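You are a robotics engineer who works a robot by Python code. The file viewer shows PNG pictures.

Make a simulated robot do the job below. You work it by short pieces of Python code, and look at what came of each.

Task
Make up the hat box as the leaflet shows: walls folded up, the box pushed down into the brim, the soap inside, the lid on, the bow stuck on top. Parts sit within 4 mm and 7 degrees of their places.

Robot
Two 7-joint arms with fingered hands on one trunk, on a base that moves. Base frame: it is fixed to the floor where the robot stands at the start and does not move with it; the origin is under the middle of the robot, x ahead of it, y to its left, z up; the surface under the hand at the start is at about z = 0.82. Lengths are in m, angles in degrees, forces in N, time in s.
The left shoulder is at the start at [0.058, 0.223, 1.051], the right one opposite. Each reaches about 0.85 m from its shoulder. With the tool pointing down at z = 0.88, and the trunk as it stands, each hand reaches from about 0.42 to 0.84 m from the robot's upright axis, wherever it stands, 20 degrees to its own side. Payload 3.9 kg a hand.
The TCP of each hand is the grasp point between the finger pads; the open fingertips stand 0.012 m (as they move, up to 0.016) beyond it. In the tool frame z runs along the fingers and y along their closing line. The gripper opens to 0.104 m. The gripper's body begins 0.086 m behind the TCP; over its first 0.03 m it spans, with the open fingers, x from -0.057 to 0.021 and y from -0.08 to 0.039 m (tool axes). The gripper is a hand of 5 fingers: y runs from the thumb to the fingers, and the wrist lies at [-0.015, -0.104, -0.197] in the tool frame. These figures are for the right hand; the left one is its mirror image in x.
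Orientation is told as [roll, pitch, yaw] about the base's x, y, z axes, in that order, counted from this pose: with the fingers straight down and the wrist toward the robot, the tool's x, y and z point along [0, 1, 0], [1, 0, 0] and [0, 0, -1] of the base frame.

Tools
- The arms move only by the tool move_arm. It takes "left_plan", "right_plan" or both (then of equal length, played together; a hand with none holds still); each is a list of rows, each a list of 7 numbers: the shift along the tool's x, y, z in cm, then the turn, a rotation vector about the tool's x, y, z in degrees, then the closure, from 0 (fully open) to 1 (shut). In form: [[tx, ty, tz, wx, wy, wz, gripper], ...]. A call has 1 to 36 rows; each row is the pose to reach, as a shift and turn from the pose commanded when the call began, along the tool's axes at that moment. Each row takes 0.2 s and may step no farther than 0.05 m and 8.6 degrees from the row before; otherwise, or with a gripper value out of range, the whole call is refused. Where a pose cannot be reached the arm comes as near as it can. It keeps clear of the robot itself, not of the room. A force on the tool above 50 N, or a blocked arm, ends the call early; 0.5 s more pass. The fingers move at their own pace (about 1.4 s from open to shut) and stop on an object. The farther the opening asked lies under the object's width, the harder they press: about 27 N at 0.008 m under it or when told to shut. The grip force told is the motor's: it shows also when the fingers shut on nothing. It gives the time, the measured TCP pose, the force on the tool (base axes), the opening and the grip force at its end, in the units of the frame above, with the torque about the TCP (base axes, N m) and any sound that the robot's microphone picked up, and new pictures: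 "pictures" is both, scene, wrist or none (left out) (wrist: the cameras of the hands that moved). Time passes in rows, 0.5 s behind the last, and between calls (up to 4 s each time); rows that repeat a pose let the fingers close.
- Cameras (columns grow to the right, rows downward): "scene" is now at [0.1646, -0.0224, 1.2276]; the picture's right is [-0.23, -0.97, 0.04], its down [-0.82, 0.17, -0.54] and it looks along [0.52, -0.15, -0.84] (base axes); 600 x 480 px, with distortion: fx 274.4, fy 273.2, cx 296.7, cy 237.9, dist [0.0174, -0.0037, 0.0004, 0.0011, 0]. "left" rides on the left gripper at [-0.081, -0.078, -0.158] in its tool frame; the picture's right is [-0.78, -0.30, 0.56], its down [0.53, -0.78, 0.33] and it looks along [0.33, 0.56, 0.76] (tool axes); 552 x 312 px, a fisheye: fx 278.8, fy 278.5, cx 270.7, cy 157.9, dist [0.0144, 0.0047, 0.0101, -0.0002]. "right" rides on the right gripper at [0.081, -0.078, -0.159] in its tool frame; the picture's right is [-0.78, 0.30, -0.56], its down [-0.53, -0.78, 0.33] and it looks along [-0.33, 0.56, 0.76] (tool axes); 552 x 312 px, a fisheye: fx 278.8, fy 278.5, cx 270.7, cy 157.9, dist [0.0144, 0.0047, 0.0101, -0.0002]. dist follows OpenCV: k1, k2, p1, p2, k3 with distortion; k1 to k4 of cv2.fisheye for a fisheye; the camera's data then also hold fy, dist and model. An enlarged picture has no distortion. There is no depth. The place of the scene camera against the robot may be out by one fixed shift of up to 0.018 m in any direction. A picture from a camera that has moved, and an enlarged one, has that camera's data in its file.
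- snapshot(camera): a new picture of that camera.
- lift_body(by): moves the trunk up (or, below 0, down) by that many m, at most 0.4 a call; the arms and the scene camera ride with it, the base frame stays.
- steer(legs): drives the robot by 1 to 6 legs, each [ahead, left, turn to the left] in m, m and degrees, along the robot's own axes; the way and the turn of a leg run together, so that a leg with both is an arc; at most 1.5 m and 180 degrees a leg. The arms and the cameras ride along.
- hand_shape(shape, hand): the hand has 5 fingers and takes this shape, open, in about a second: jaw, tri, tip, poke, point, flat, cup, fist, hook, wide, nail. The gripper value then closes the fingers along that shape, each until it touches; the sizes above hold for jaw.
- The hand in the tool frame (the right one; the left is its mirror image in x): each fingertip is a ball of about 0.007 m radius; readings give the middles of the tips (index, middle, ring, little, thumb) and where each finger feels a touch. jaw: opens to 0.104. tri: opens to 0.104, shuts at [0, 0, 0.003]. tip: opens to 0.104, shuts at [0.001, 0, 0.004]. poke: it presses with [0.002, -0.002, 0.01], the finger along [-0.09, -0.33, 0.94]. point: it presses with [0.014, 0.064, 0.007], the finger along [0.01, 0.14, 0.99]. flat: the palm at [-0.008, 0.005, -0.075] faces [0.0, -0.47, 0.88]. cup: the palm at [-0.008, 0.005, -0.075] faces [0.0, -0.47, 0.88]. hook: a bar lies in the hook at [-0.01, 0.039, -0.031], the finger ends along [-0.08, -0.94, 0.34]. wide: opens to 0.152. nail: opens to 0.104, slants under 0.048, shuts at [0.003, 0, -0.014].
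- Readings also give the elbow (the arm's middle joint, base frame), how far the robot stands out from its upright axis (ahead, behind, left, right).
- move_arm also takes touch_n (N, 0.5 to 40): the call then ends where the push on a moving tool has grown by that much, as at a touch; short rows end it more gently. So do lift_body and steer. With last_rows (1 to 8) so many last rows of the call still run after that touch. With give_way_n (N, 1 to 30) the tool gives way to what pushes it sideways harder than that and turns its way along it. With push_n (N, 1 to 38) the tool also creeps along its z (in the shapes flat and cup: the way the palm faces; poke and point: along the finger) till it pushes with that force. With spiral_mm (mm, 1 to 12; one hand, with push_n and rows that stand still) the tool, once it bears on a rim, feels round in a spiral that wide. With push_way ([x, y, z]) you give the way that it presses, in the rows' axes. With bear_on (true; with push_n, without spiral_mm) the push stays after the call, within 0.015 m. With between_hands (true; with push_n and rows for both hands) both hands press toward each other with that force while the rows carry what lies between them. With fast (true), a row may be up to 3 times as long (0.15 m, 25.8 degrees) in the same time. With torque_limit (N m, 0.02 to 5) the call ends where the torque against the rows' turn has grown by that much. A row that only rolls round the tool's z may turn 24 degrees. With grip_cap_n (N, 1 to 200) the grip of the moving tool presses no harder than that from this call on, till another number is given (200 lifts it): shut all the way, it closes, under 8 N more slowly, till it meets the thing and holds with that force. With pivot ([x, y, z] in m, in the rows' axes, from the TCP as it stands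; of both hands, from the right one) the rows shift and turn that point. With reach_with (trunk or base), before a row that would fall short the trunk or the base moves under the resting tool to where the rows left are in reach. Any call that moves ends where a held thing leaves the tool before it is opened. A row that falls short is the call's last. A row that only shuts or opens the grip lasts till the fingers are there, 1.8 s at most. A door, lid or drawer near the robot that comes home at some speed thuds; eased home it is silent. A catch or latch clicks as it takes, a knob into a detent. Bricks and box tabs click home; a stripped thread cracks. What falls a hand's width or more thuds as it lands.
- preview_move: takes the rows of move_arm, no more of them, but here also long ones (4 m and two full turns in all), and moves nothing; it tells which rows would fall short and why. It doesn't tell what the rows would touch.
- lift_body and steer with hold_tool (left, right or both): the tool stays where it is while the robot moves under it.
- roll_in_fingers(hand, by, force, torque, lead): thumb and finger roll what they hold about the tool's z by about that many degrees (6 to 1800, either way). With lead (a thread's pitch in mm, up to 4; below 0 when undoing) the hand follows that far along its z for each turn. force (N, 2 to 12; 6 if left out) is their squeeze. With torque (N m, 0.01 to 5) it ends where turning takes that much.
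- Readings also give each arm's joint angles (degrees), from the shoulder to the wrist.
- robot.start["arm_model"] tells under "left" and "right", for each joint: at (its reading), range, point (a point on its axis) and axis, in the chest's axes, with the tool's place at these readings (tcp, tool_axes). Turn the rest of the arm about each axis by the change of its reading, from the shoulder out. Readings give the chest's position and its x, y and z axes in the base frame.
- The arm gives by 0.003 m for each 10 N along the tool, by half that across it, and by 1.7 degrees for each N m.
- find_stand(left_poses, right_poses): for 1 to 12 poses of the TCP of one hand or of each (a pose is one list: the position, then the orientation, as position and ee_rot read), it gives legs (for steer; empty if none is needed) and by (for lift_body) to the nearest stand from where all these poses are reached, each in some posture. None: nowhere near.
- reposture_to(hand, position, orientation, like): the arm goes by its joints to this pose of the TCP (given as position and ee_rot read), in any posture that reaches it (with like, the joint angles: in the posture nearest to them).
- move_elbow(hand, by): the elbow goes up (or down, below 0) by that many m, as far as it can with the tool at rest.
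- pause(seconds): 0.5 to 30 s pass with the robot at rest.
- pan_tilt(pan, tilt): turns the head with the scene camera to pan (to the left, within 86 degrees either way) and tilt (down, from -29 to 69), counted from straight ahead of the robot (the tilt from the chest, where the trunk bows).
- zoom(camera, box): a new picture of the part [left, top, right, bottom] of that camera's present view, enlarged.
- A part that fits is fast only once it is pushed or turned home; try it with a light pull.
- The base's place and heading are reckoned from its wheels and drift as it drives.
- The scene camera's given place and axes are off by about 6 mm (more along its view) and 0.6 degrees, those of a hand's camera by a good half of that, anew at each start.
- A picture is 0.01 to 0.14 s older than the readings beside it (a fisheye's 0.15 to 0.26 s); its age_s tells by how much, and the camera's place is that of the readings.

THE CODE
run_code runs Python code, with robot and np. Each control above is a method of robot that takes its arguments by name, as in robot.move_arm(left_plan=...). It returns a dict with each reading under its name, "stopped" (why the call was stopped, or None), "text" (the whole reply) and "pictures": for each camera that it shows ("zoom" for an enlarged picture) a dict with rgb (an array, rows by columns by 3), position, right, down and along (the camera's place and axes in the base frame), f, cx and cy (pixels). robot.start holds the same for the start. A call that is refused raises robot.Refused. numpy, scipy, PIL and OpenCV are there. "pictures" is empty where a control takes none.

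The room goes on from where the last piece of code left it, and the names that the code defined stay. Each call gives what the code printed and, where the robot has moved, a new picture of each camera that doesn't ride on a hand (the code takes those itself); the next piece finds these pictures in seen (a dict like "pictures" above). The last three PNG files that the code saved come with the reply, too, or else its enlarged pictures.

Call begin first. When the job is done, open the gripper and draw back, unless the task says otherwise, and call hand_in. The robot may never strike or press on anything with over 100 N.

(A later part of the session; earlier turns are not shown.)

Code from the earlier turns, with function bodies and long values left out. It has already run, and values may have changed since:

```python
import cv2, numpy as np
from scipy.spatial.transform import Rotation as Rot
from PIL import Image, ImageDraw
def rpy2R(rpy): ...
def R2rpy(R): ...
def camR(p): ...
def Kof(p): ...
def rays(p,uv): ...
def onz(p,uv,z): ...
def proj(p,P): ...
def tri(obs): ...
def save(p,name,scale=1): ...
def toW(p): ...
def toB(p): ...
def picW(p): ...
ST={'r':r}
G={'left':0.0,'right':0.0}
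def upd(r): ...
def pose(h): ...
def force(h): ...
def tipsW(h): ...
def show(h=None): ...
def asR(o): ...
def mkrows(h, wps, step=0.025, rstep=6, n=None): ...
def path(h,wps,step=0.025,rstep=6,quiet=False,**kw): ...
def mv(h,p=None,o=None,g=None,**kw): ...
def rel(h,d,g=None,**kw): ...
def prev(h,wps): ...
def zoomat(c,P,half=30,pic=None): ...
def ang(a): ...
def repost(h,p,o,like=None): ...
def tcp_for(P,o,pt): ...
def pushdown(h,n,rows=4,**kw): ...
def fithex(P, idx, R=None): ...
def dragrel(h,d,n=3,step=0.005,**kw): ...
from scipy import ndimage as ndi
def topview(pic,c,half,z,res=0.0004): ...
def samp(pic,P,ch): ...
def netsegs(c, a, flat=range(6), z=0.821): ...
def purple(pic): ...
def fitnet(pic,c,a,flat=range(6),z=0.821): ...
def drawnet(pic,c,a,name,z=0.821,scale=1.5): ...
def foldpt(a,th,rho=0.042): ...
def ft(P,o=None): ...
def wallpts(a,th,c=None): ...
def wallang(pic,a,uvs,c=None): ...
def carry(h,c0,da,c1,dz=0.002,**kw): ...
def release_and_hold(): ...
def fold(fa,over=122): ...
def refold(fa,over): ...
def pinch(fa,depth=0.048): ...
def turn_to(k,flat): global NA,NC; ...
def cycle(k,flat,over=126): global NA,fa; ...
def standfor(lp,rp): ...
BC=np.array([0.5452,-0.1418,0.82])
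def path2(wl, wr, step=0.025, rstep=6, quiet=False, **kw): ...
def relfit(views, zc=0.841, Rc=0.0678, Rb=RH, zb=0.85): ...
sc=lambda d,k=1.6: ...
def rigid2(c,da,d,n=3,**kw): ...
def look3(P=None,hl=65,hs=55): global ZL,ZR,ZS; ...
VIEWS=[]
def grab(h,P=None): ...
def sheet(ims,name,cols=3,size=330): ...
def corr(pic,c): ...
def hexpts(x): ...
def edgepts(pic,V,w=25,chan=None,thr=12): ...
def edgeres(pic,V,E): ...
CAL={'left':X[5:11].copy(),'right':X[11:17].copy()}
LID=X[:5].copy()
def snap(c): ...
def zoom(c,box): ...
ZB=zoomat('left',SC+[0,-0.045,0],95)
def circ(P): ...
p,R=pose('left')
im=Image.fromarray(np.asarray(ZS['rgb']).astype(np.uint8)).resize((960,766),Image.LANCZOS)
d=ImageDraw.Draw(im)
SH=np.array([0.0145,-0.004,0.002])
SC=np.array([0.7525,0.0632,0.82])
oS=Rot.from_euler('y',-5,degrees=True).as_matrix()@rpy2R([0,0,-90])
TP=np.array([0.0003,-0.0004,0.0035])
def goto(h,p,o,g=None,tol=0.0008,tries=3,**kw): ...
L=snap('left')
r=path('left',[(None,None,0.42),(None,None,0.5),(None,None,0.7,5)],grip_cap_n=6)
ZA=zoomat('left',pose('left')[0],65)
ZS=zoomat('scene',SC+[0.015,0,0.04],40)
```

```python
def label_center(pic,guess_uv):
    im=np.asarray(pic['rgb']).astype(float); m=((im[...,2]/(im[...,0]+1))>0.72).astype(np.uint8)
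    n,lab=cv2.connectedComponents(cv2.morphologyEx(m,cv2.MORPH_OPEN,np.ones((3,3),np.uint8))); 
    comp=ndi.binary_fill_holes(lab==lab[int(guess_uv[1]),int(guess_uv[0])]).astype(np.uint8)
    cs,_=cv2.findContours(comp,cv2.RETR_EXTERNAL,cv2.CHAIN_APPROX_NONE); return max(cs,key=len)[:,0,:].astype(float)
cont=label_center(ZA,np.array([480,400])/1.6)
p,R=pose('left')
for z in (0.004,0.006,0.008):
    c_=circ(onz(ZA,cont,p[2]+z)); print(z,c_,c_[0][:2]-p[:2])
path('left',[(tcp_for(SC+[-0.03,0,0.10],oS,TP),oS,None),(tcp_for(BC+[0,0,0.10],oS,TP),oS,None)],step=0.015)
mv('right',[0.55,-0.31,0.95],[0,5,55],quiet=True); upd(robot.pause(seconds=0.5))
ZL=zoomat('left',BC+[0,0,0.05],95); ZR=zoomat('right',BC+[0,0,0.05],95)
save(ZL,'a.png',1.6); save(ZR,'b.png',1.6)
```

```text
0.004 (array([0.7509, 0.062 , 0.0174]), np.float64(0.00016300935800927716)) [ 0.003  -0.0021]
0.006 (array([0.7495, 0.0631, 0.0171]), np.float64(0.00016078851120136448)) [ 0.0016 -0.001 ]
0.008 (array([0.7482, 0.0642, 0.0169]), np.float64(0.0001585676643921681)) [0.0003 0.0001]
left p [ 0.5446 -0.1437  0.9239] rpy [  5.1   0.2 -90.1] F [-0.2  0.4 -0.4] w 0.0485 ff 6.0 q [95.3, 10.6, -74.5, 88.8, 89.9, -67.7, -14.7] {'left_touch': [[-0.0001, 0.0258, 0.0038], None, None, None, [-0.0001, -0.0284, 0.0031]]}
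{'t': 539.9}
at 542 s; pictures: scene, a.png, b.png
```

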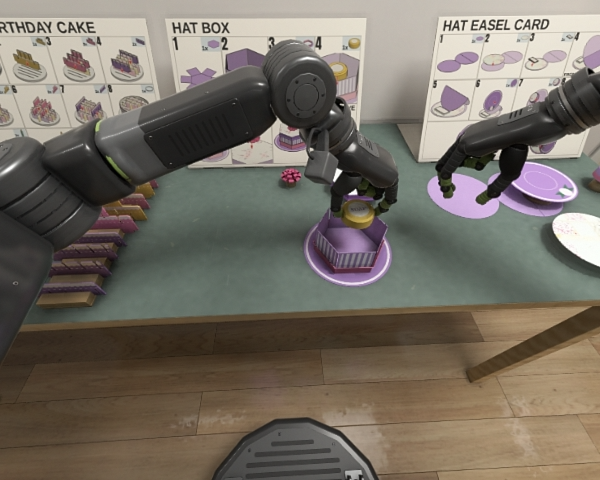

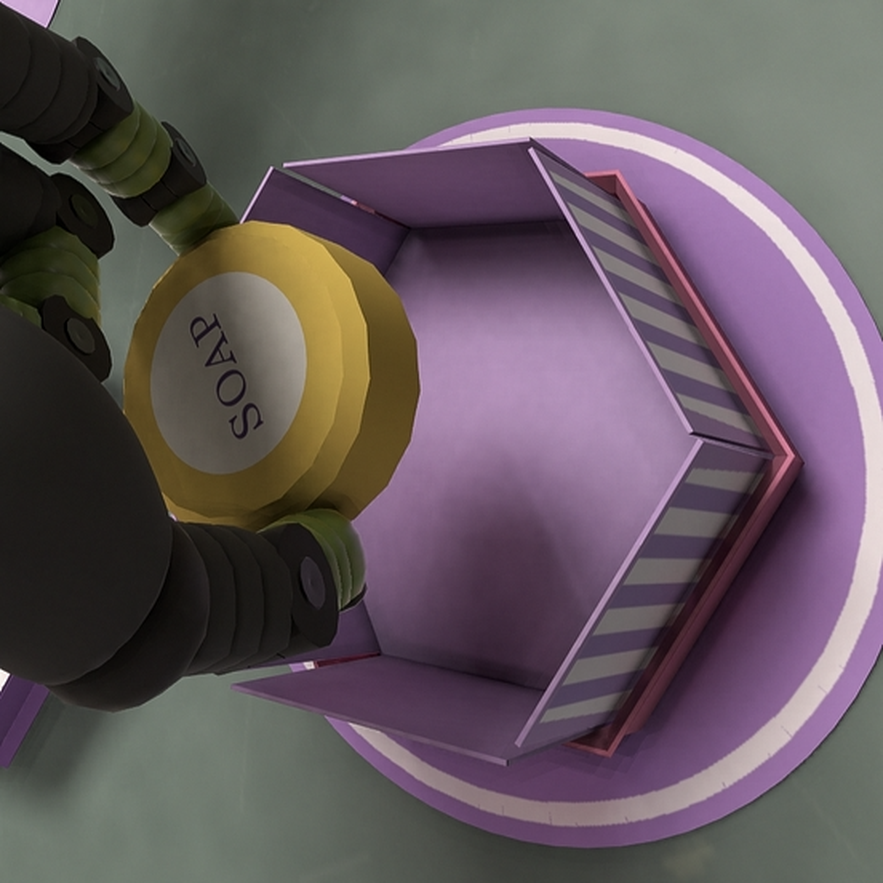

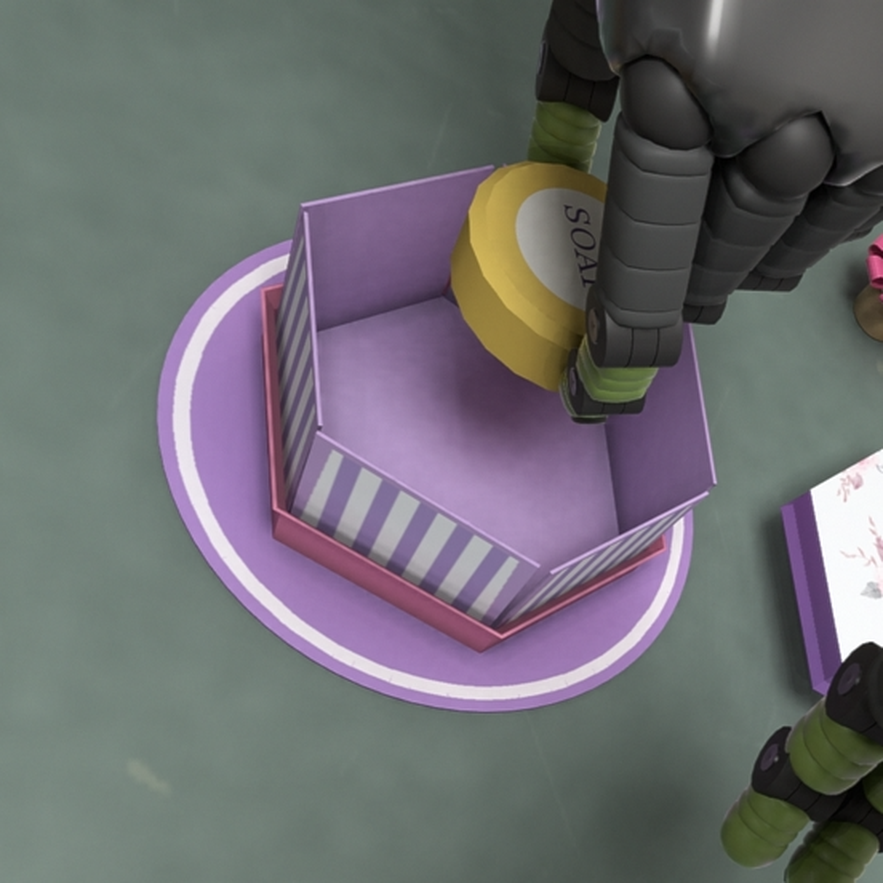

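```python
k=1.6
hL=fithex(onz(ZL,np.array([[410,229],[380,654]])/k,0.821),[0,2]); print('floorL',hL)
for z in (0.839,0.841):
    print(z,fithex(onz(ZL,np.array([[611,757],[797,457],[618,171]])/k,z),[3,4,5]),fithex(onz(ZR,np.array([[501,639],[663,545],[261,289],[272,510]])/k,z),[0,1,4,5]))
print(tri([(ZL,np.array([797,457])/k),(ZR,np.array([261,289])/k)]),tri([(ZL,np.array([618,171])/k),(ZR,np.array([272,510])/k)]))
print(tri([(ZL,np.array([695,437])/k),(ZR,np.array([302,207])/k)]),tri([(ZL,np.array([531,143])/k),(ZR,np.array([318,430])/k)]))
print('V90 R',onz(ZR,np.array([[444,295]])/k,0.821))
print('soap',tri([(ZL,np.array([233,380])/k),(ZR,np.array([583,243])/k)]),pose('left')[0])
```

```text
floorL (array([ 0.5462, -0.1406]), np.float64(-91.34138061320847), np.float64(0.0617998125754235), np.float64(1.2412670766236366e-16))
0.839 (array([ 0.5472, -0.1413]), np.float64(-90.98453311422209), np.float64(0.0687873962886042), np.float64(0.00032188904573323145)) (array([ 0.5456, -0.1397]), np.float64(-90.35435843336495), np.float64(0.06807821007679431), np.float64(0.0009326673320759795))
0.841 (array([ 0.5464, -0.1406]), np.float64(-90.98453311422212), np.float64(0.06819665680487766), np.float64(0.0003191246938468882)) (array([ 0.5449, -0.141 ]), np.float64(-90.35435843336492), np.float64(0.06758995721744862), np.float64(0.0009259782976377577))
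(array([ 0.4876, -0.1055,  0.8399]), [0.0003, 0.0003]) (array([ 0.4866, -0.1742,  0.8399]), [0.0004, 0.0004])
(array([ 0.4929, -0.1087,  0.8793]), [0.0005, 0.0005]) (array([ 0.492 , -0.1717,  0.8785]), [0.0, 0.0])
V90 R [[ 0.5459 -0.0793  0.821 ]]
soap (array([ 0.5454, -0.1412,  0.9266]), [0.0001, 0.0001]) [ 0.5448 -0.1434  0.924 ]
at 542 s; pictures: none, as the robot has not moved
```

```python
BC=np.array([0.546,-0.1405,0.82]); BA=-0.8
T=BC+[-0.001,-0.001,0]
goto('left',T+[0,0,0.085],oS,step=0.01)
r=goto('left',T+[0,0,0.028],oS,step=0.004,touch_n=2.5); show('left')
ZL=zoomat('left',BC+[0,0,0.03],110); ZR=zoomat('right',BC+[0,0,0.05],80); ZS=zoomat('scene',BC+[0.01,0,0.03],55)
save(ZL,'a.png',1.6); save(ZR,'b.png',1.6); save(ZS,'c.png',1.6)
```

```text
left err [-0.      0.0001  0.0003] None
left err [-0.001  -0.0015 -0.0008] None
left p [ 0.544  -0.143   0.8472] rpy [  5.3   0.  -90.2] F [ 0.1  0.3 -0.6] w 0.0486 ff 6.6 q [88.2, 12.0, -79.3, 90.2, 84.0, -61.2, -16.0] {'left_touch': [[-0.0004, 0.0262, 0.0042], None, None, None, [-0.0013, -0.029, 0.0031]]}
{'t': 548.3}
at 548 s; pictures: scene, a.png, b.png, c.png
```

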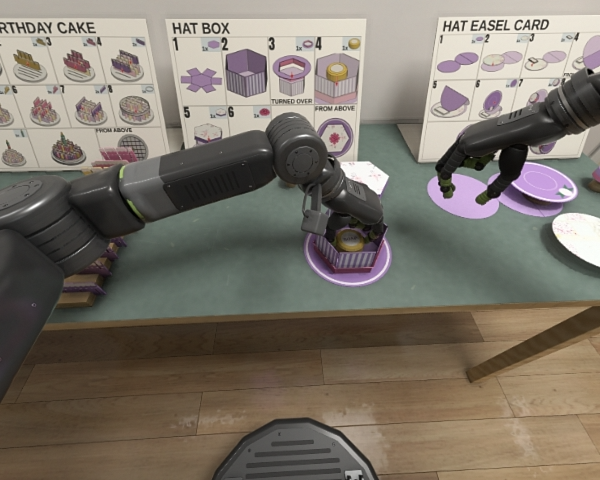

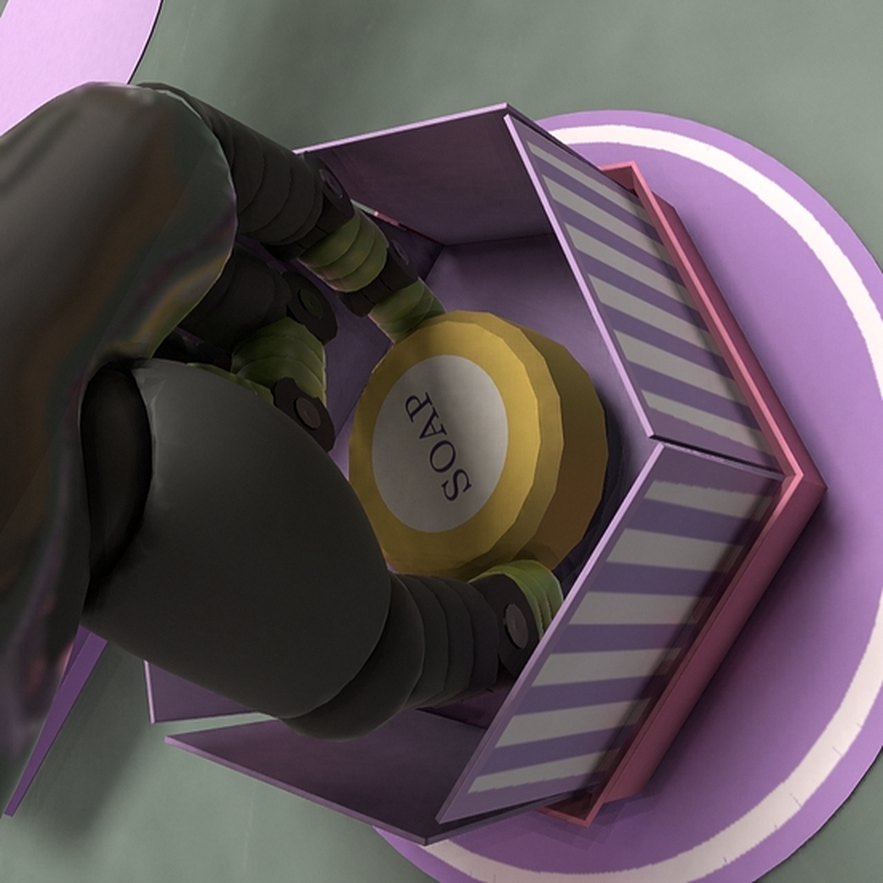

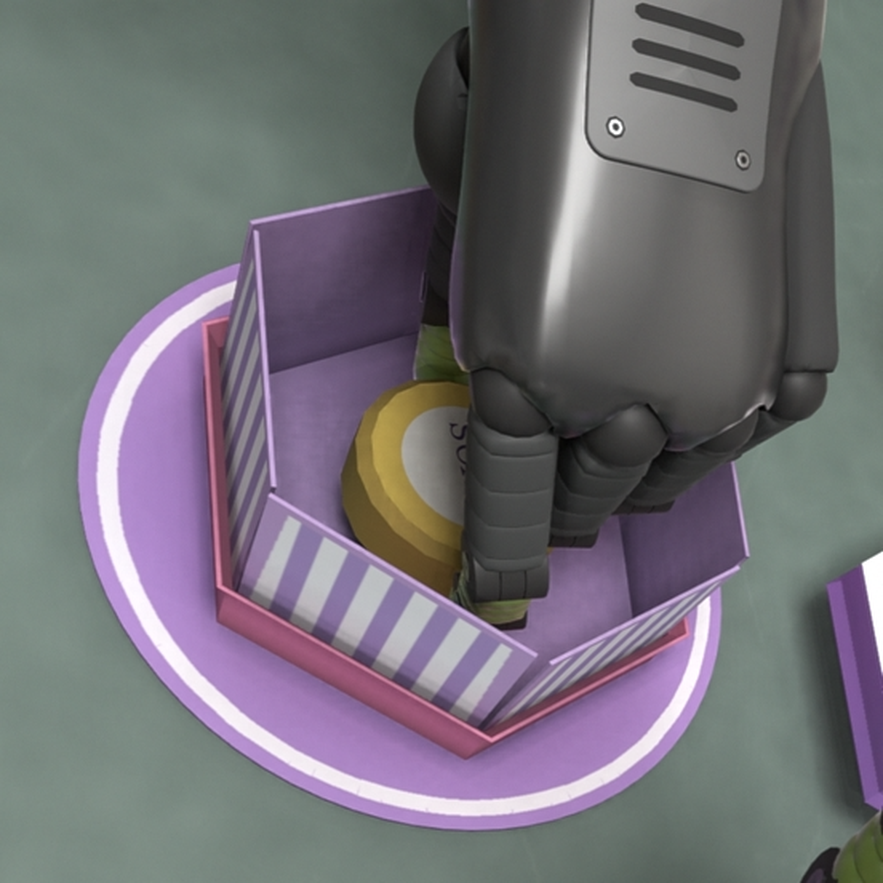

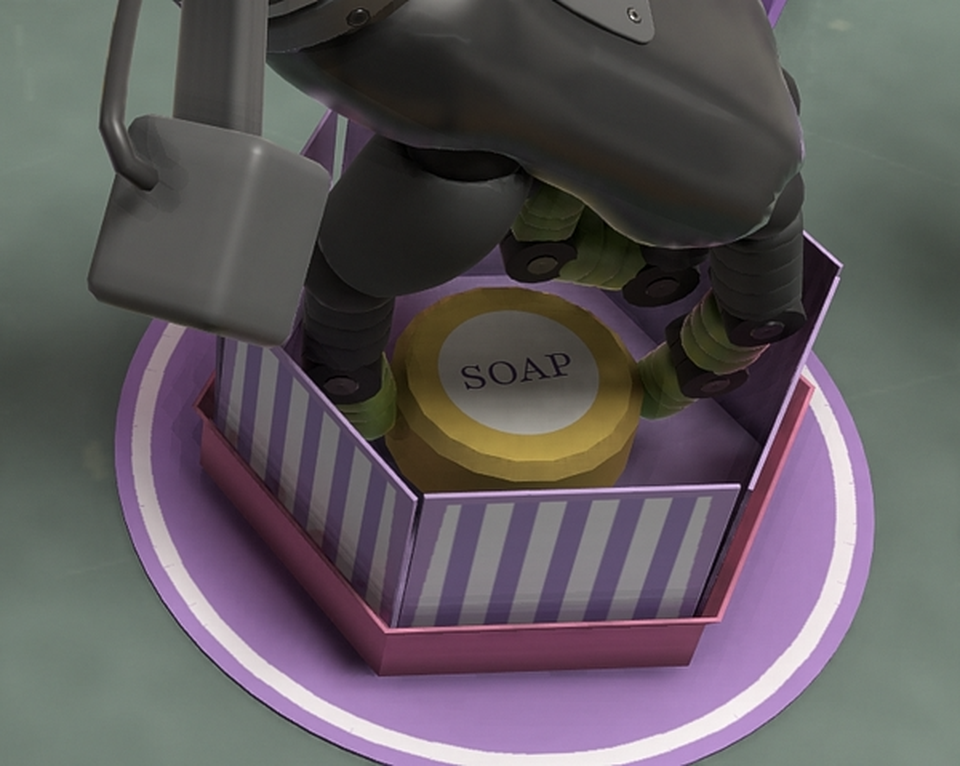

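```python
p=pose('left')[0]
r=mv('left',[T[0]-0.0003,T[1]-0.0005,0.8335],None,step=0.0015,touch_n=3)
print(r['left_fingertips'])
r=path('left',[(None,None,0.52),(None,None,0.46),(None,None,0.425,3)]); print(r['left_fingertips'])
```

```text
left p [ 0.5454 -0.1402  0.8377] rpy [  5.3   0.1 -90.2] F [0.2 0.5 1.4] w 0.0489 ff 6.1 q [87.2, 12.2, -79.7, 90.0, 83.4, -60.6, -16.6] {'left_touch': [[-0.0003, 0.0254, 0.0038], None, None, None, [-0.0005, -0.0277, 0.0038]]}
{'stopped': "stopped in row 10 (left hand): the force on the tool changed by as much as was asked; the commanded pose now lies on the row's line, as far along as the tool got", 't': 550.8, 'stopped in row 10 (left hand)': "the force on the tool changed by as much as was asked; the commanded pose now lies on the row's line, as far along as the tool got"}
[[0.0003, 0.0314, 0.0042], [0.0089, -0.0022, -0.0587], [0.0255, -0.0052, -0.065], [0.0367, -0.0049, -0.0699], [0.0001, -0.0327, 0.0038]]
left p [ 0.5454 -0.1401  0.8373] rpy [  5.3   0.  -90.2] F [ 0.1  0.2 -0.6] w 0.0592 ff 0.1 q [87.1, 12.3, -79.7, 90.0, 83.3, -60.5, -16.6] {}
{'t': 552.8}
[[-0.0001, 0.0363, 0.0041], [0.0085, -0.0045, -0.0473], [0.0244, -0.0059, -0.0565], [0.0377, -0.0085, -0.0619], [0.0007, -0.0374, 0.0033]]
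at 553 s; pictures: scene
```

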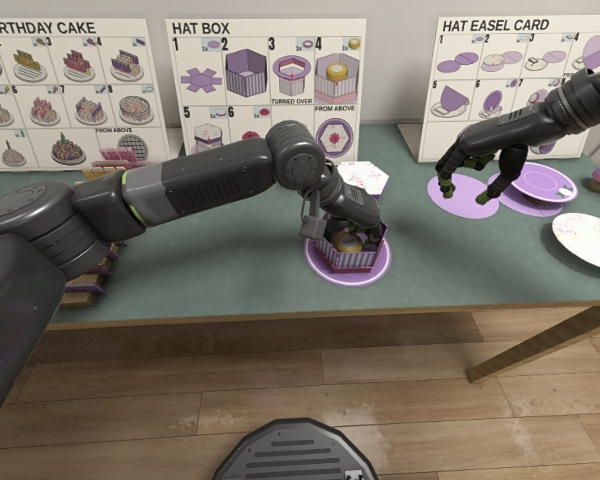

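```python
rel('left',[0,0,0.03],step=0.004,quiet=True)
rel('left',[0,0,0.07],step=0.012,quiet=True)
mv('left',[0.60,-0.045,0.96],[0,8,-15],0.4,quiet=True); upd(robot.pause(seconds=0.5))
ZL=zoomat('left',BC+[0,0,0.03],85); ZR=zoomat('right',BC+[0,0,0.04],80)
save(ZL,'a.png',1.6); save(ZR,'b.png',1.6)
```

```text
at 560 s; pictures: scene, a.png, b.png
```

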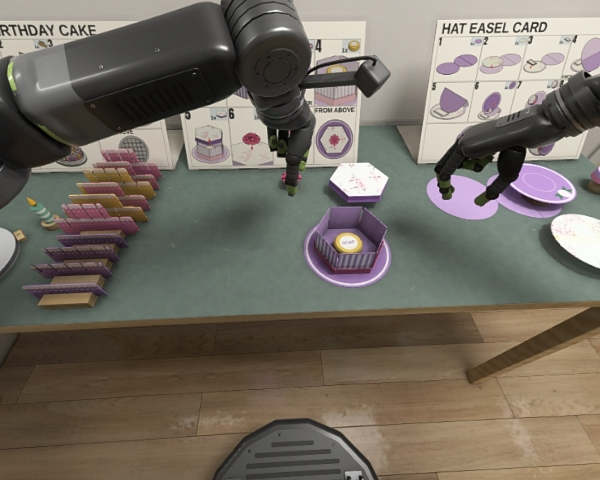

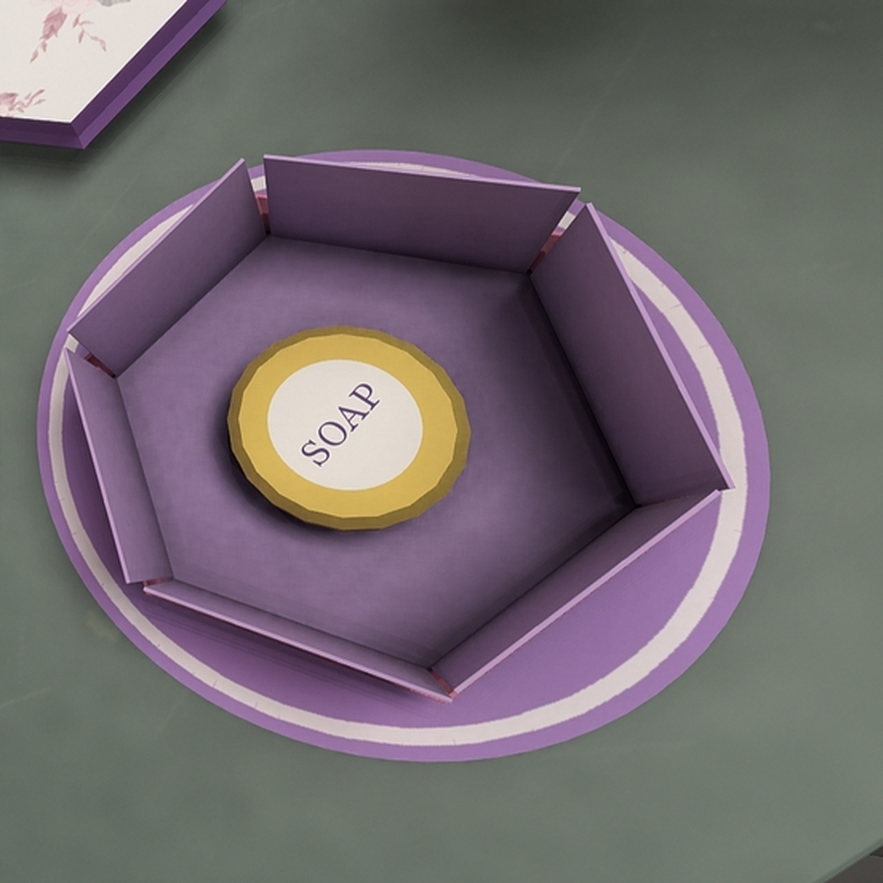

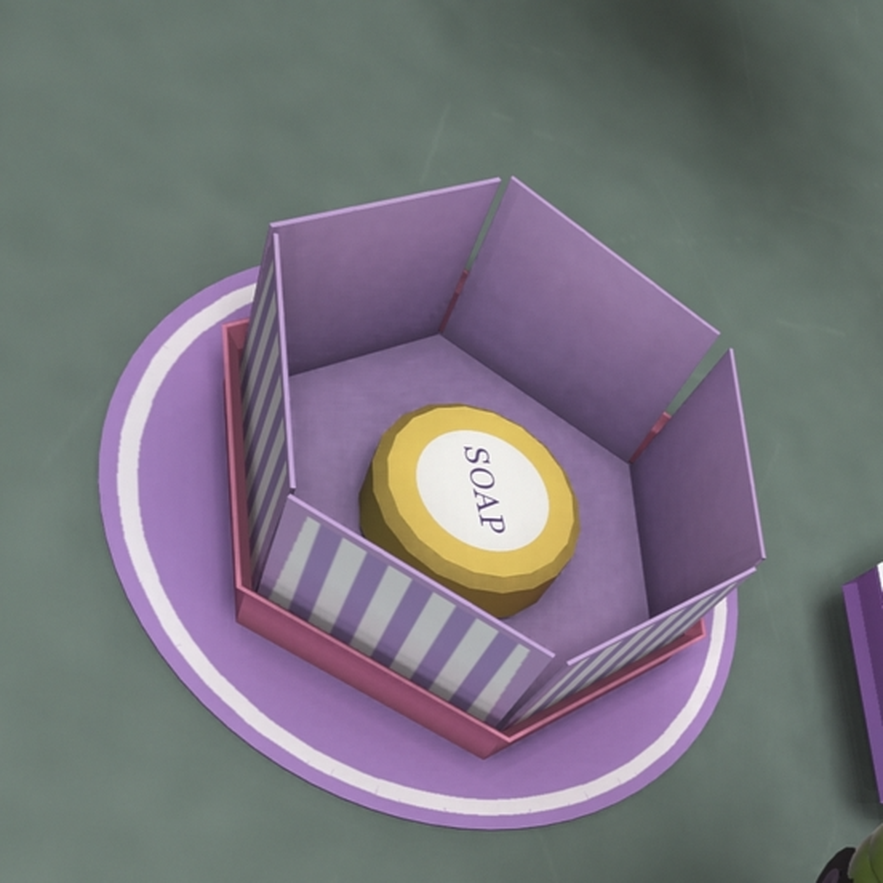

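```python
k=1.6
fv=np.array([[530,273],[268,235],[117,377],[172,579],[430,669],[638,505]])/k
hf=fithex(onz(ZL,fv,0.821),range(6)); print('floor',hf)
im=np.asarray(ZL['rgb']).astype(float)
cont=label_center(ZL,np.array([390,450])/k); print('soap',circ(onz(ZL,cont,0.8435)), tri([(ZL,np.array([344,424])/k),(ZR,np.array([484,490])/k)]))
dd=np.array([[37,420],[100,262],[360,150],[660,258],[770,480],[700,668],[430,761],[130,630]])/k; print('brim',circ(onz(ZL,dd,0.821)))
tops={300:[((579,189),(568,663)),((265,156),(755,568))],0:[((243,160),(763,559)),((68,332),(732,349))],60:[((66,349),(718,334)),((128,582),(513,178))],120:[((145,590),(500,179)),((452,700),(272,226))],180:[((453,692),(277,235)),((717,491),(292,489))],240:[((732,488),(290,495)),((589,204),(554,655))]}
BC=np.array([*hf[0],0.82]); BA=hf[1]+90
TOPS={}
for a_,v in tops.items():
    Xs=[tri([(ZL,np.array(l)/k),(ZR,np.array(r_)/k)]) for l,r_ in v]; m=(Xs[0][0]+Xs[1][0])/2
    m2=onz(ZL,np.array([v[0][0],v[1][0]])/k,0.8795).mean(0); TOPS[a_]=float((m2-BC)@ang(a_+BA))
    print(a_,m,'r',round(float((m-BC)@ang(a_+BA)),4),round(TOPS[a_],4),'w',round(float(np.linalg.norm(Xs[0][0]-Xs[1][0])),4))
# lid flare size from the calibration views
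Zv=corr(VIEWS[3][1],CAL['left']); save(Zv,'a.png',1.6); Zw=corr(VIEWS[10][1],CAL['right']); save(Zw,'b.png',1.6)
```

```text
floor (array([ 0.5435, -0.1399]), np.float64(-91.2854017965345), np.float64(0.061859008560643455), np.float64(0.0005443735619579279))
soap (array([ 0.544 , -0.1397,  0.0167]), np.float64(0.00021598727536401713)) (array([ 0.5446, -0.1405,  0.842 ]), [0.001, 0.001])
brim (array([ 0.5438, -0.1402,  0.0836]), np.float64(0.0014422400830556709))
300 [ 0.5716 -0.1899  0.8791] r 0.0573 0.0562 w 0.0599
0 [ 0.6018 -0.1416  0.8786] r 0.0583 0.0569 w 0.0605
60 [ 0.5736 -0.0919  0.8787] r 0.0567 0.0564 w 0.06
120 [ 0.5181 -0.0925  0.8788] r 0.0538 0.0546 w 0.0602
180 [ 0.4921 -0.1391  0.8779] r 0.0514 0.0524 w 0.0611
240 [ 0.5164 -0.1871  0.8789] r 0.0544 0.0544 w 0.0603
at 560 s; pictures: a.png, b.png
```

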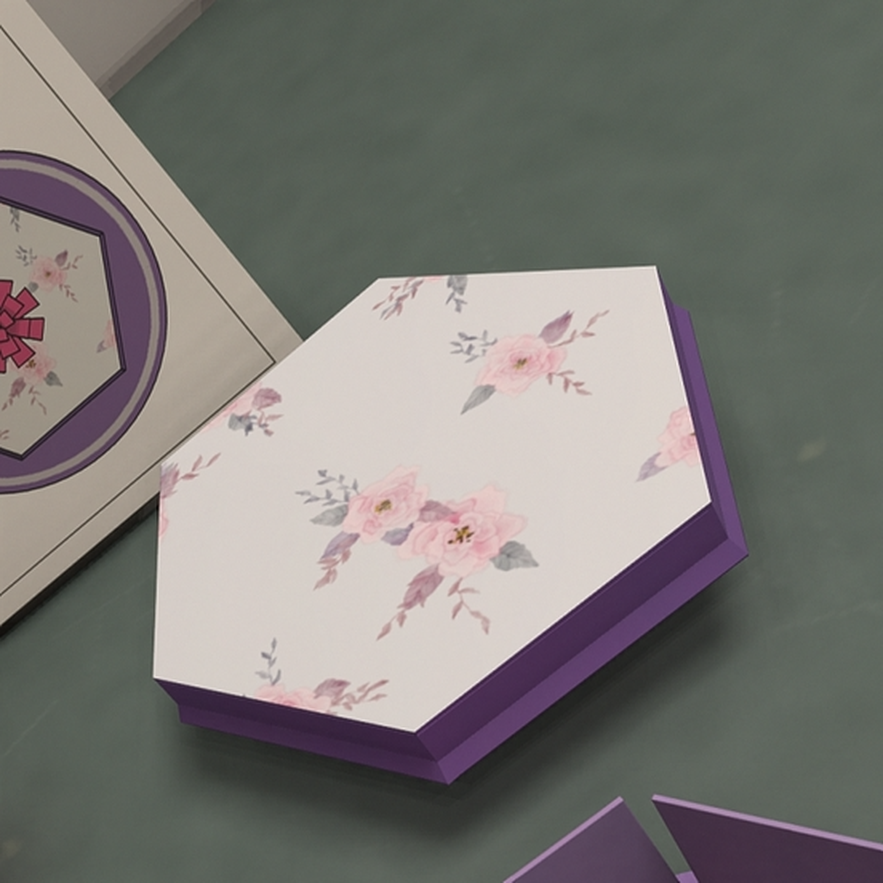

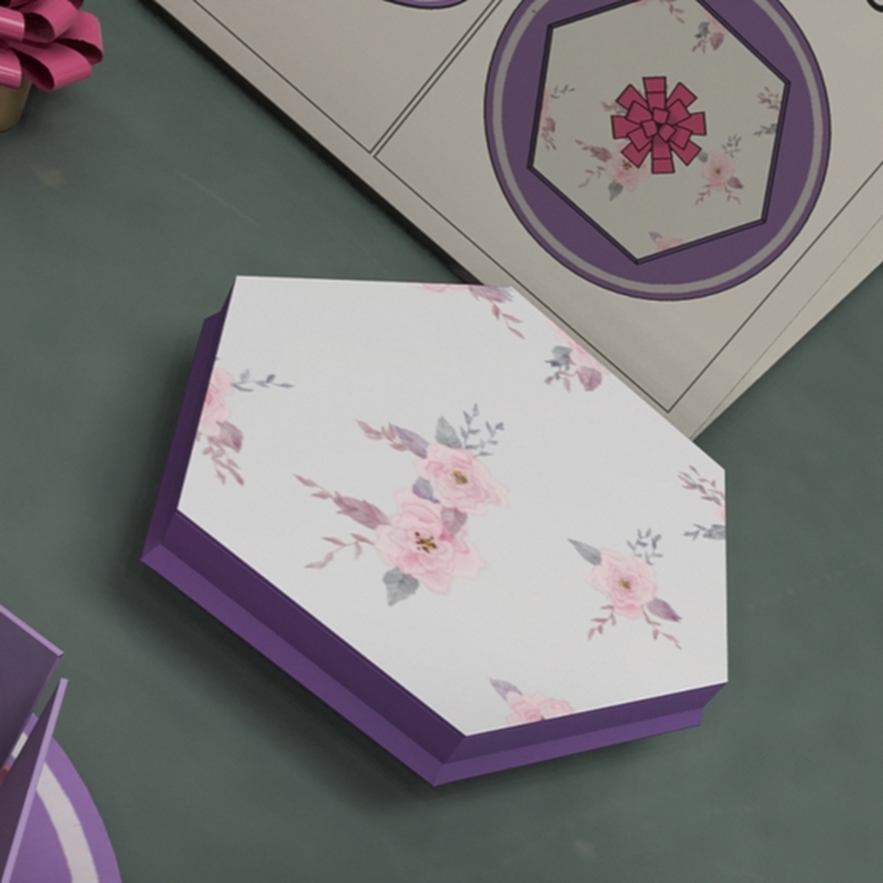

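```python
for nm,l,r_ in [('top150',(416,732),(177,510)),('kink',(436,760),(159,541)),('bot',(447,784),(141,557)),('top210',(710,502),(468,735)),('kink',(727,540),(449,762)),('bot',(748,555),(436,786))]:
    X_,e=tri([(Zv,np.array(l)/k),(Zw,np.array(r_)/k)]); print(nm,X_,e,np.linalg.norm(X_[:2]-LID[:2]))
mv('left',[0.56,0.12,0.98],[0,5,-40],0.4,quiet=True)
mv('right',[0.56,-0.25,1.05],[0,0,60],0.0,quiet=True)
r=upd(robot.hand_shape(shape='wide',hand='right')); G['right']=0; print(r['right_fingertips'],r['right_grip_width'])
for g in (0.1,0.2,0.27):
    r=path('right',[(None,None,g,3)],quiet=True); print(g,r['right_fingertips'],r['right_grip_width'])
ZS=zoomat('scene',pose('right')[0]+[0.015,0.0,0.04],90); save(ZS,'a.png',1.6)
```

```text
top150 [ 0.6478 -0.1575  0.8659] [0.0001, 0.0001] 0.06921542718202367
kink [ 0.6475 -0.1572  0.8563] [0.0002, 0.0002] 0.06968535099012858
bot [ 0.6464 -0.1559  0.8504] [0.0, 0.0] 0.07122137855121649
top210 [ 0.6483 -0.2219  0.8648] [0.0003, 0.0003] 0.06873195945095288
kink [ 0.6496 -0.222   0.8526] [0.0007, 0.0007] 0.06761472655351457
bot [ 0.6468 -0.2231  0.8485] [0.0003, 0.0003] 0.07063149142140127
[[0.0063, 0.081, -0.0129], [-0.0107, 0.0808, -0.0116], [-0.0292, 0.0732, -0.0113], [-0.0471, 0.0683, -0.0283], [-0.0003, -0.0832, -0.0156]] 0.1509
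0.1 [[0.0058, 0.0714, -0.0059], [-0.0112, 0.0734, -0.0073], [-0.0271, 0.0756, -0.0113], [-0.0439, 0.0718, -0.0317], [0.0004, -0.0719, -0.0058]] 0.1362
0.2 [[0.0058, 0.0668, -0.0014], [-0.011, 0.0675, -0.0023], [-0.0269, 0.0677, -0.005], [-0.0429, 0.0653, -0.0256], [0.0, -0.0659, -0.0023]] 0.1225
0.27 [[0.0056, 0.0626, -0.0004], [-0.0109, 0.0626, 0.0015], [-0.0272, 0.0625, -0.0024], [-0.0437, 0.0596, -0.0208], [-0.0004, -0.0617, 0.0001]] 0.1131
at 571 s; pictures: scene, a.png
```

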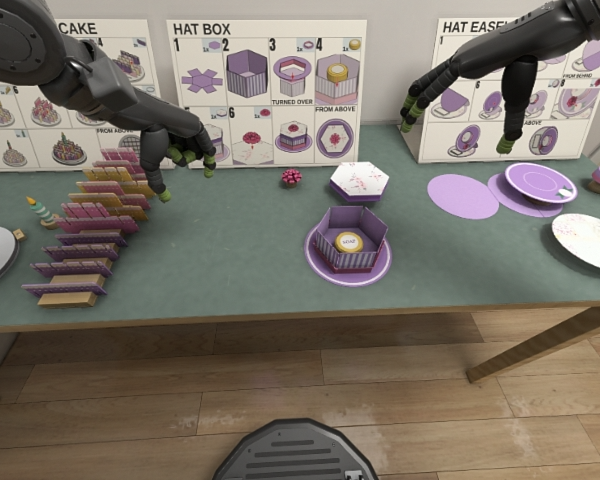

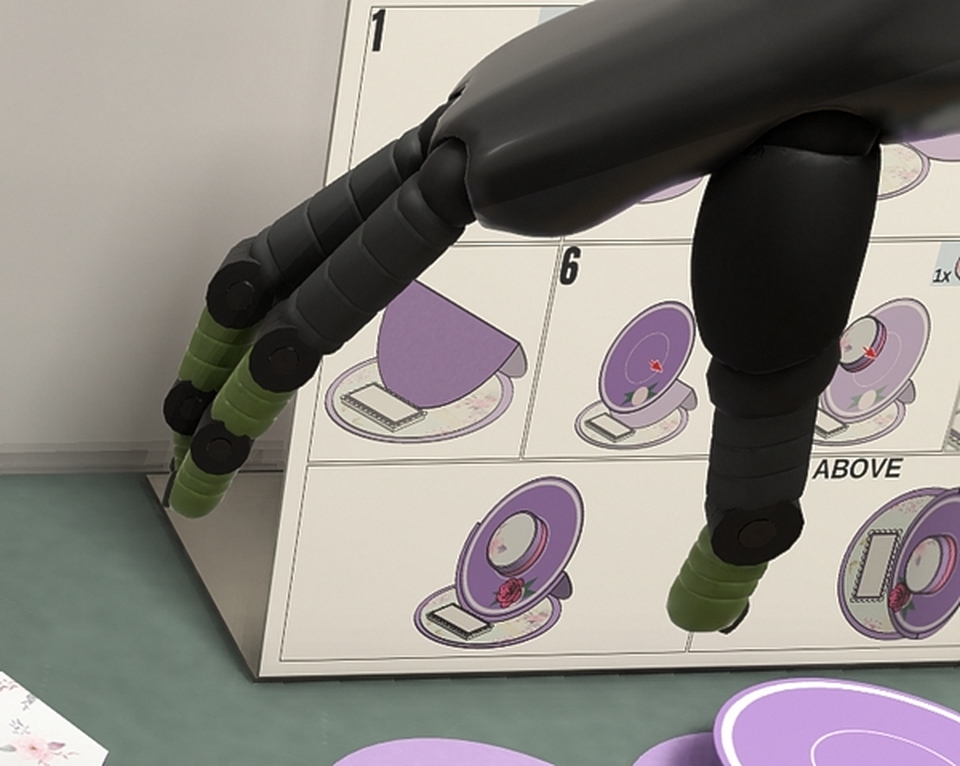

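```python
oLid=[0,0,60+LID[3]]
LP=np.array([-0.004,0.0003,0.0])
LCt=np.array([LID[0],LID[1],0.855])
mv('right',tcp_for(LCt+[-0.02,0,0.09],oLid,LP),oLid,0.1,quiet=True)
goto('right',tcp_for(LCt+[0,0,0.022],oLid,LP),oLid,0.1,step=0.012,touch_n=3)
mv('left',[0.60,0.02,0.96],[0,-5,-50],0.4,quiet=True); upd(robot.pause(seconds=0.5))
ZL=zoomat('left',LCt+[0,0,0.01],70); ZR=zoomat('right',LCt,125); ZS=zoomat('scene',LCt+[0.015,0,0.02],50)
save(ZL,'a.png',1.5); save(ZR,'b.png',1.5); save(ZS,'c.png',1.4)
print(tipsW('right'))
```

```text
right err [0.0005 0.0003 0.0006] None
[[ 0.739  -0.1206  0.8866]
 [ 0.7549 -0.1279  0.8839]
 [ 0.769  -0.1373  0.8873]
 [ 0.7808 -0.15    0.9076]
 [ 0.6671 -0.2531  0.8868]]
at 581 s; pictures: scene, a.png, b.png, c.png
```

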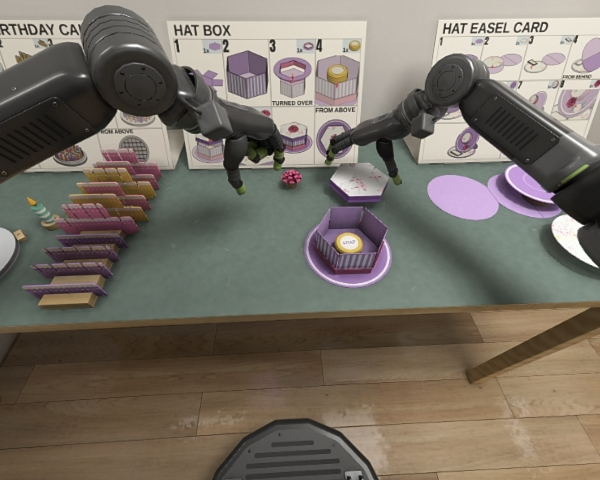

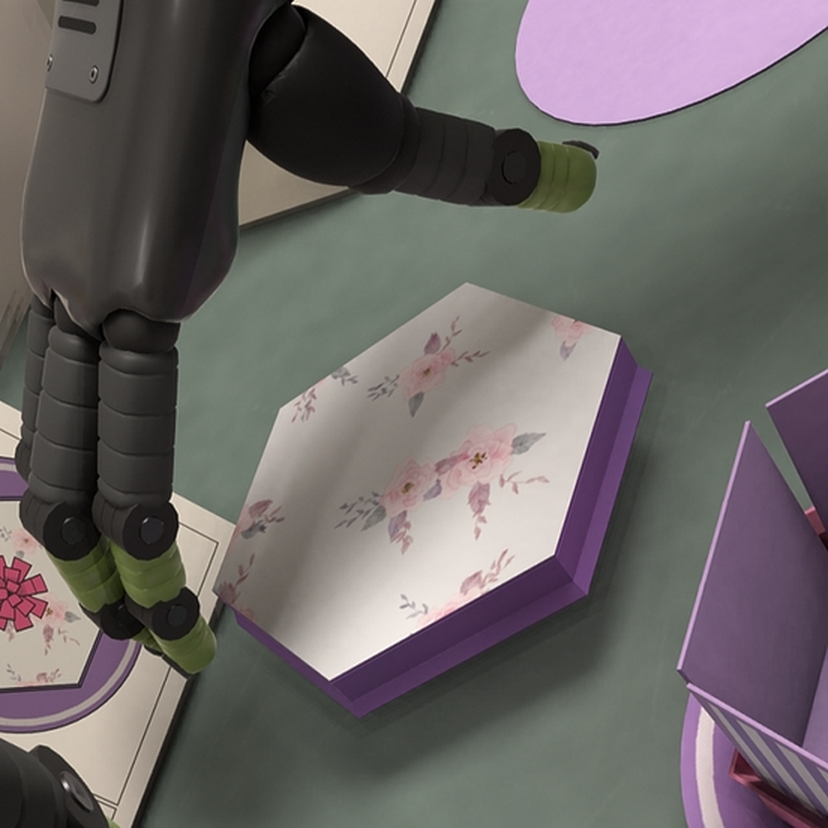

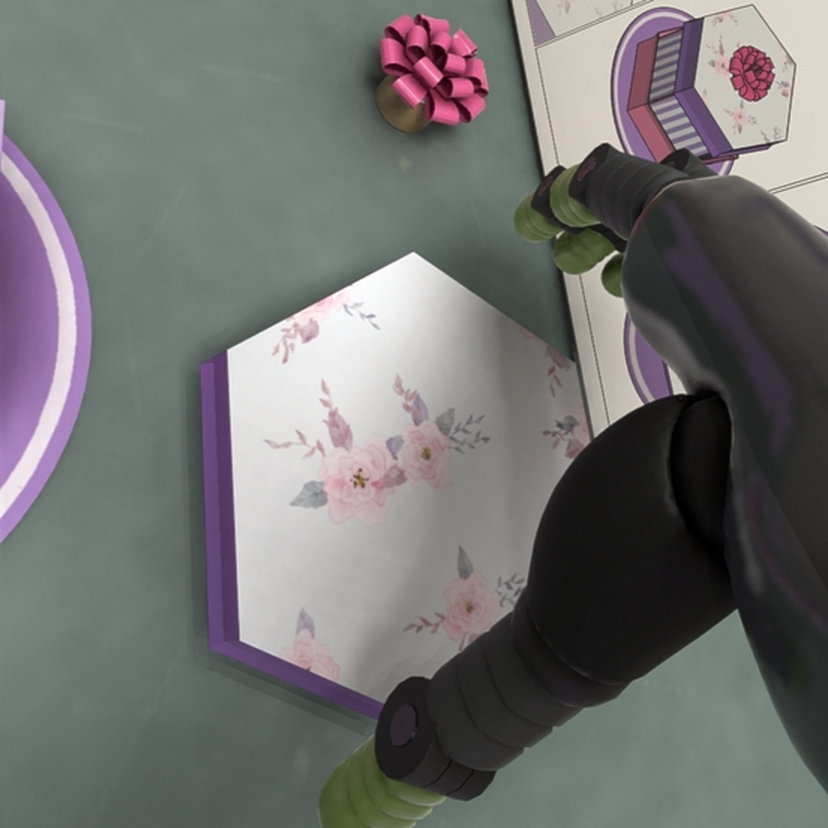

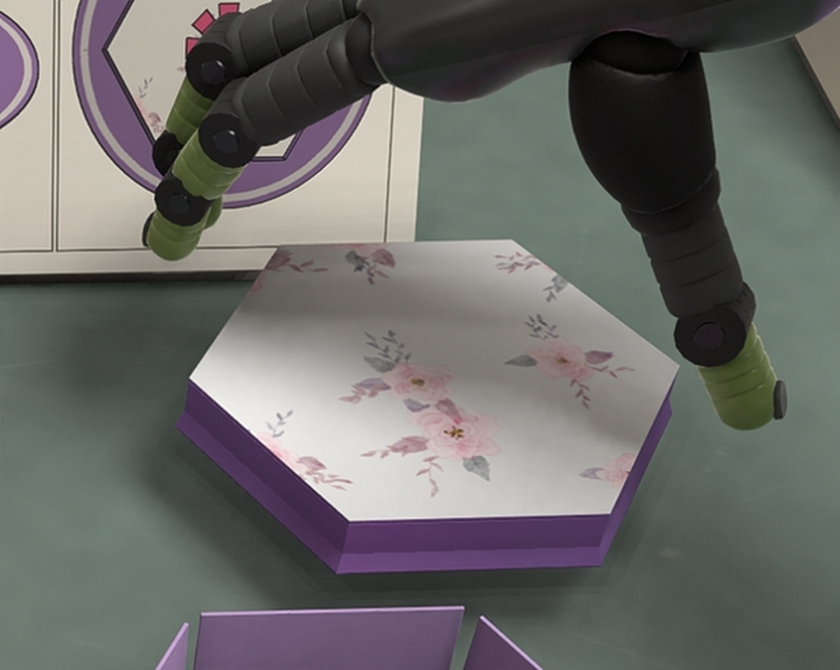

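```python
for l,r_ in [((329,682),(413,252)),((553,555),(227,349)),((621,335),(239,642))]:
    print(tri([(ZL,np.array(l)/1.5),(ZR,np.array(r_)/1.5)]))
print(hexpts(LID)[1:4])
mv('right',g=0.14,quiet=True)
goto('right',tcp_for(LCt+[0,0,-0.0005],oLid,LP),oLid,0.14,step=0.004,touch_n=3)
r=path('right',[(None,None,0.19),(None,None,0.23),(None,None,0.27),(None,None,0.45,6)],grip_cap_n=5); print(r['right_fingertips'])
ZL=zoomat('left',LCt+[0,0,0.01],70); ZS=zoomat('scene',LCt+[0.015,0,0.02],50)
save(ZL,'a.png',1.5); save(ZS,'c.png',1.4)
```

```text
(array([ 0.7111, -0.1255,  0.8592]), [0.0006, 0.0006])
(array([ 0.6536, -0.1581,  0.8592]), [0.0002, 0.0002])
(array([ 0.6528, -0.2247,  0.8591]), [0.0001, 0.0001])
[[ 0.7098 -0.124   0.8613]
 [ 0.6525 -0.1563  0.8613]
 [ 0.6517 -0.2221  0.8613]]
right err [-0.0001  0.0007 -0.0012] None
right p [ 0.7044 -0.1875  0.8539] rpy [ 0.3 -0.1 59.4] F [-0.6  0.1  2.3] w 0.1151 ff 5.0 q [84.8, 36.4, -67.0, 71.1, 92.9, -67.4, -30.4] {'right_touch': [[0.0063, 0.0584, -0.0047], [-0.0109, 0.0598, 0.0018], [-0.0276, 0.0577, -0.0008], None, [0.0012, -0.0573, -0.0041]]}
{'t': 589.2}
[[0.0059, 0.0638, -0.001], [-0.0113, 0.0639, 0.0006], [-0.0267, 0.064, -0.0012], [-0.0438, 0.0573, -0.019], [-0.0006, -0.063, 0.0]]
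at 589 s; pictures: scene, a.png, c.png
```

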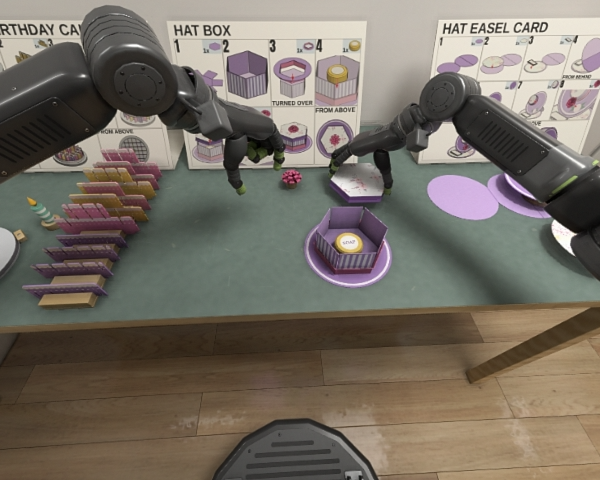

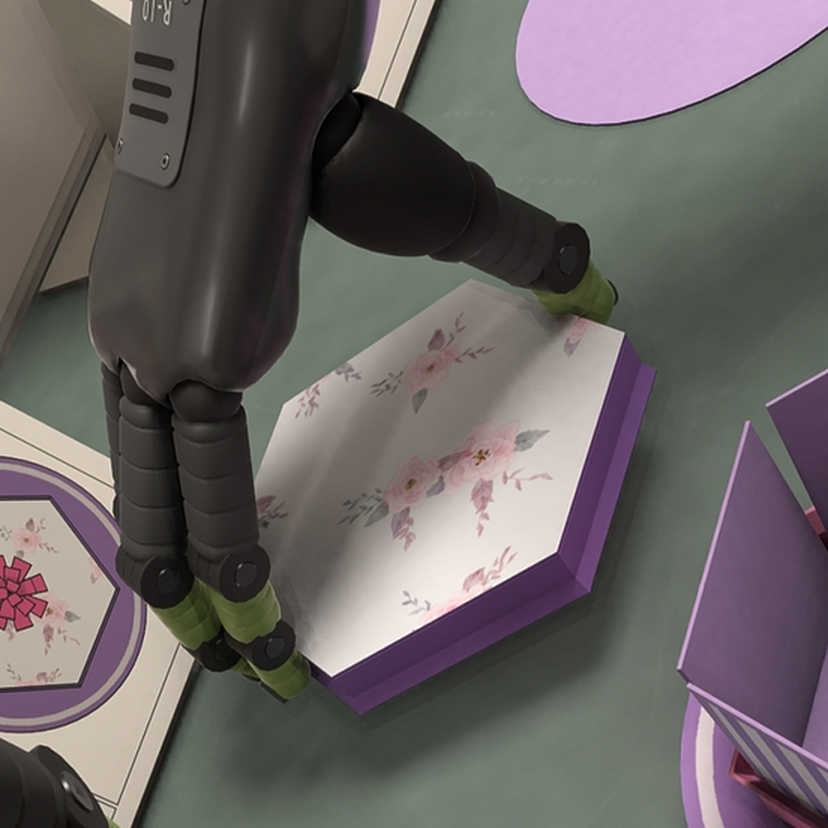

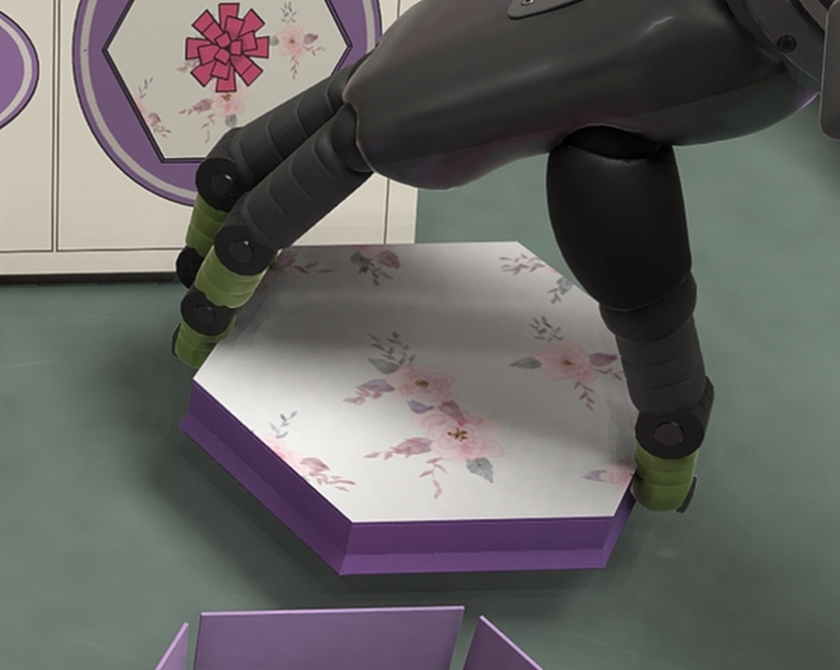

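```python
r=rel('right',[0,0,0.012],step=0.003)
r=rel('right',[0,0,0.043],step=0.007)
upd(robot.pause(seconds=0.5))
P=pose('right')[0]
ZL=zoomat('left',P+[0,0,-0.02],80); ZR=zoomat('right',P,125); ZS=zoomat('scene',P+[0.015,0,-0.02],55)
save(ZL,'a.png',1.5); save(ZR,'b.png',1.5); save(ZS,'c.png',1.4)
```

```text
right p [ 0.7046 -0.1866  0.8658] rpy [ 0.4 -0.1 59.4] F [ 0.3 -0.1 -0.4] w 0.1143 ff 4.9 q [85.8, 36.3, -66.6, 71.2, 93.0, -68.5, -29.8] {'right_touch': [[0.0057, 0.058, -0.0052], [-0.0114, 0.0587, 0.0017], [-0.0278, 0.0585, -0.0018], None, [-0.0003, -0.0572, -0.0042]]}
{'t': 590.9}
right p [ 0.7036 -0.1871  0.9088] rpy [ 0.4 -0.1 59.4] F [-0.5  0.2 -0.6] w 0.1143 ff 4.9 q [89.6, 35.7, -65.1, 70.7, 93.7, -72.9, -28.1] {'right_touch': [[0.0065, 0.058, -0.0045], [-0.0113, 0.0594, 0.0019], [-0.0273, 0.0581, -0.0023], None, [-0.0001, -0.0575, -0.0042]]}
{'t': 592.7}
at 593 s; pictures: scene, a.png, b.png, c.png
```

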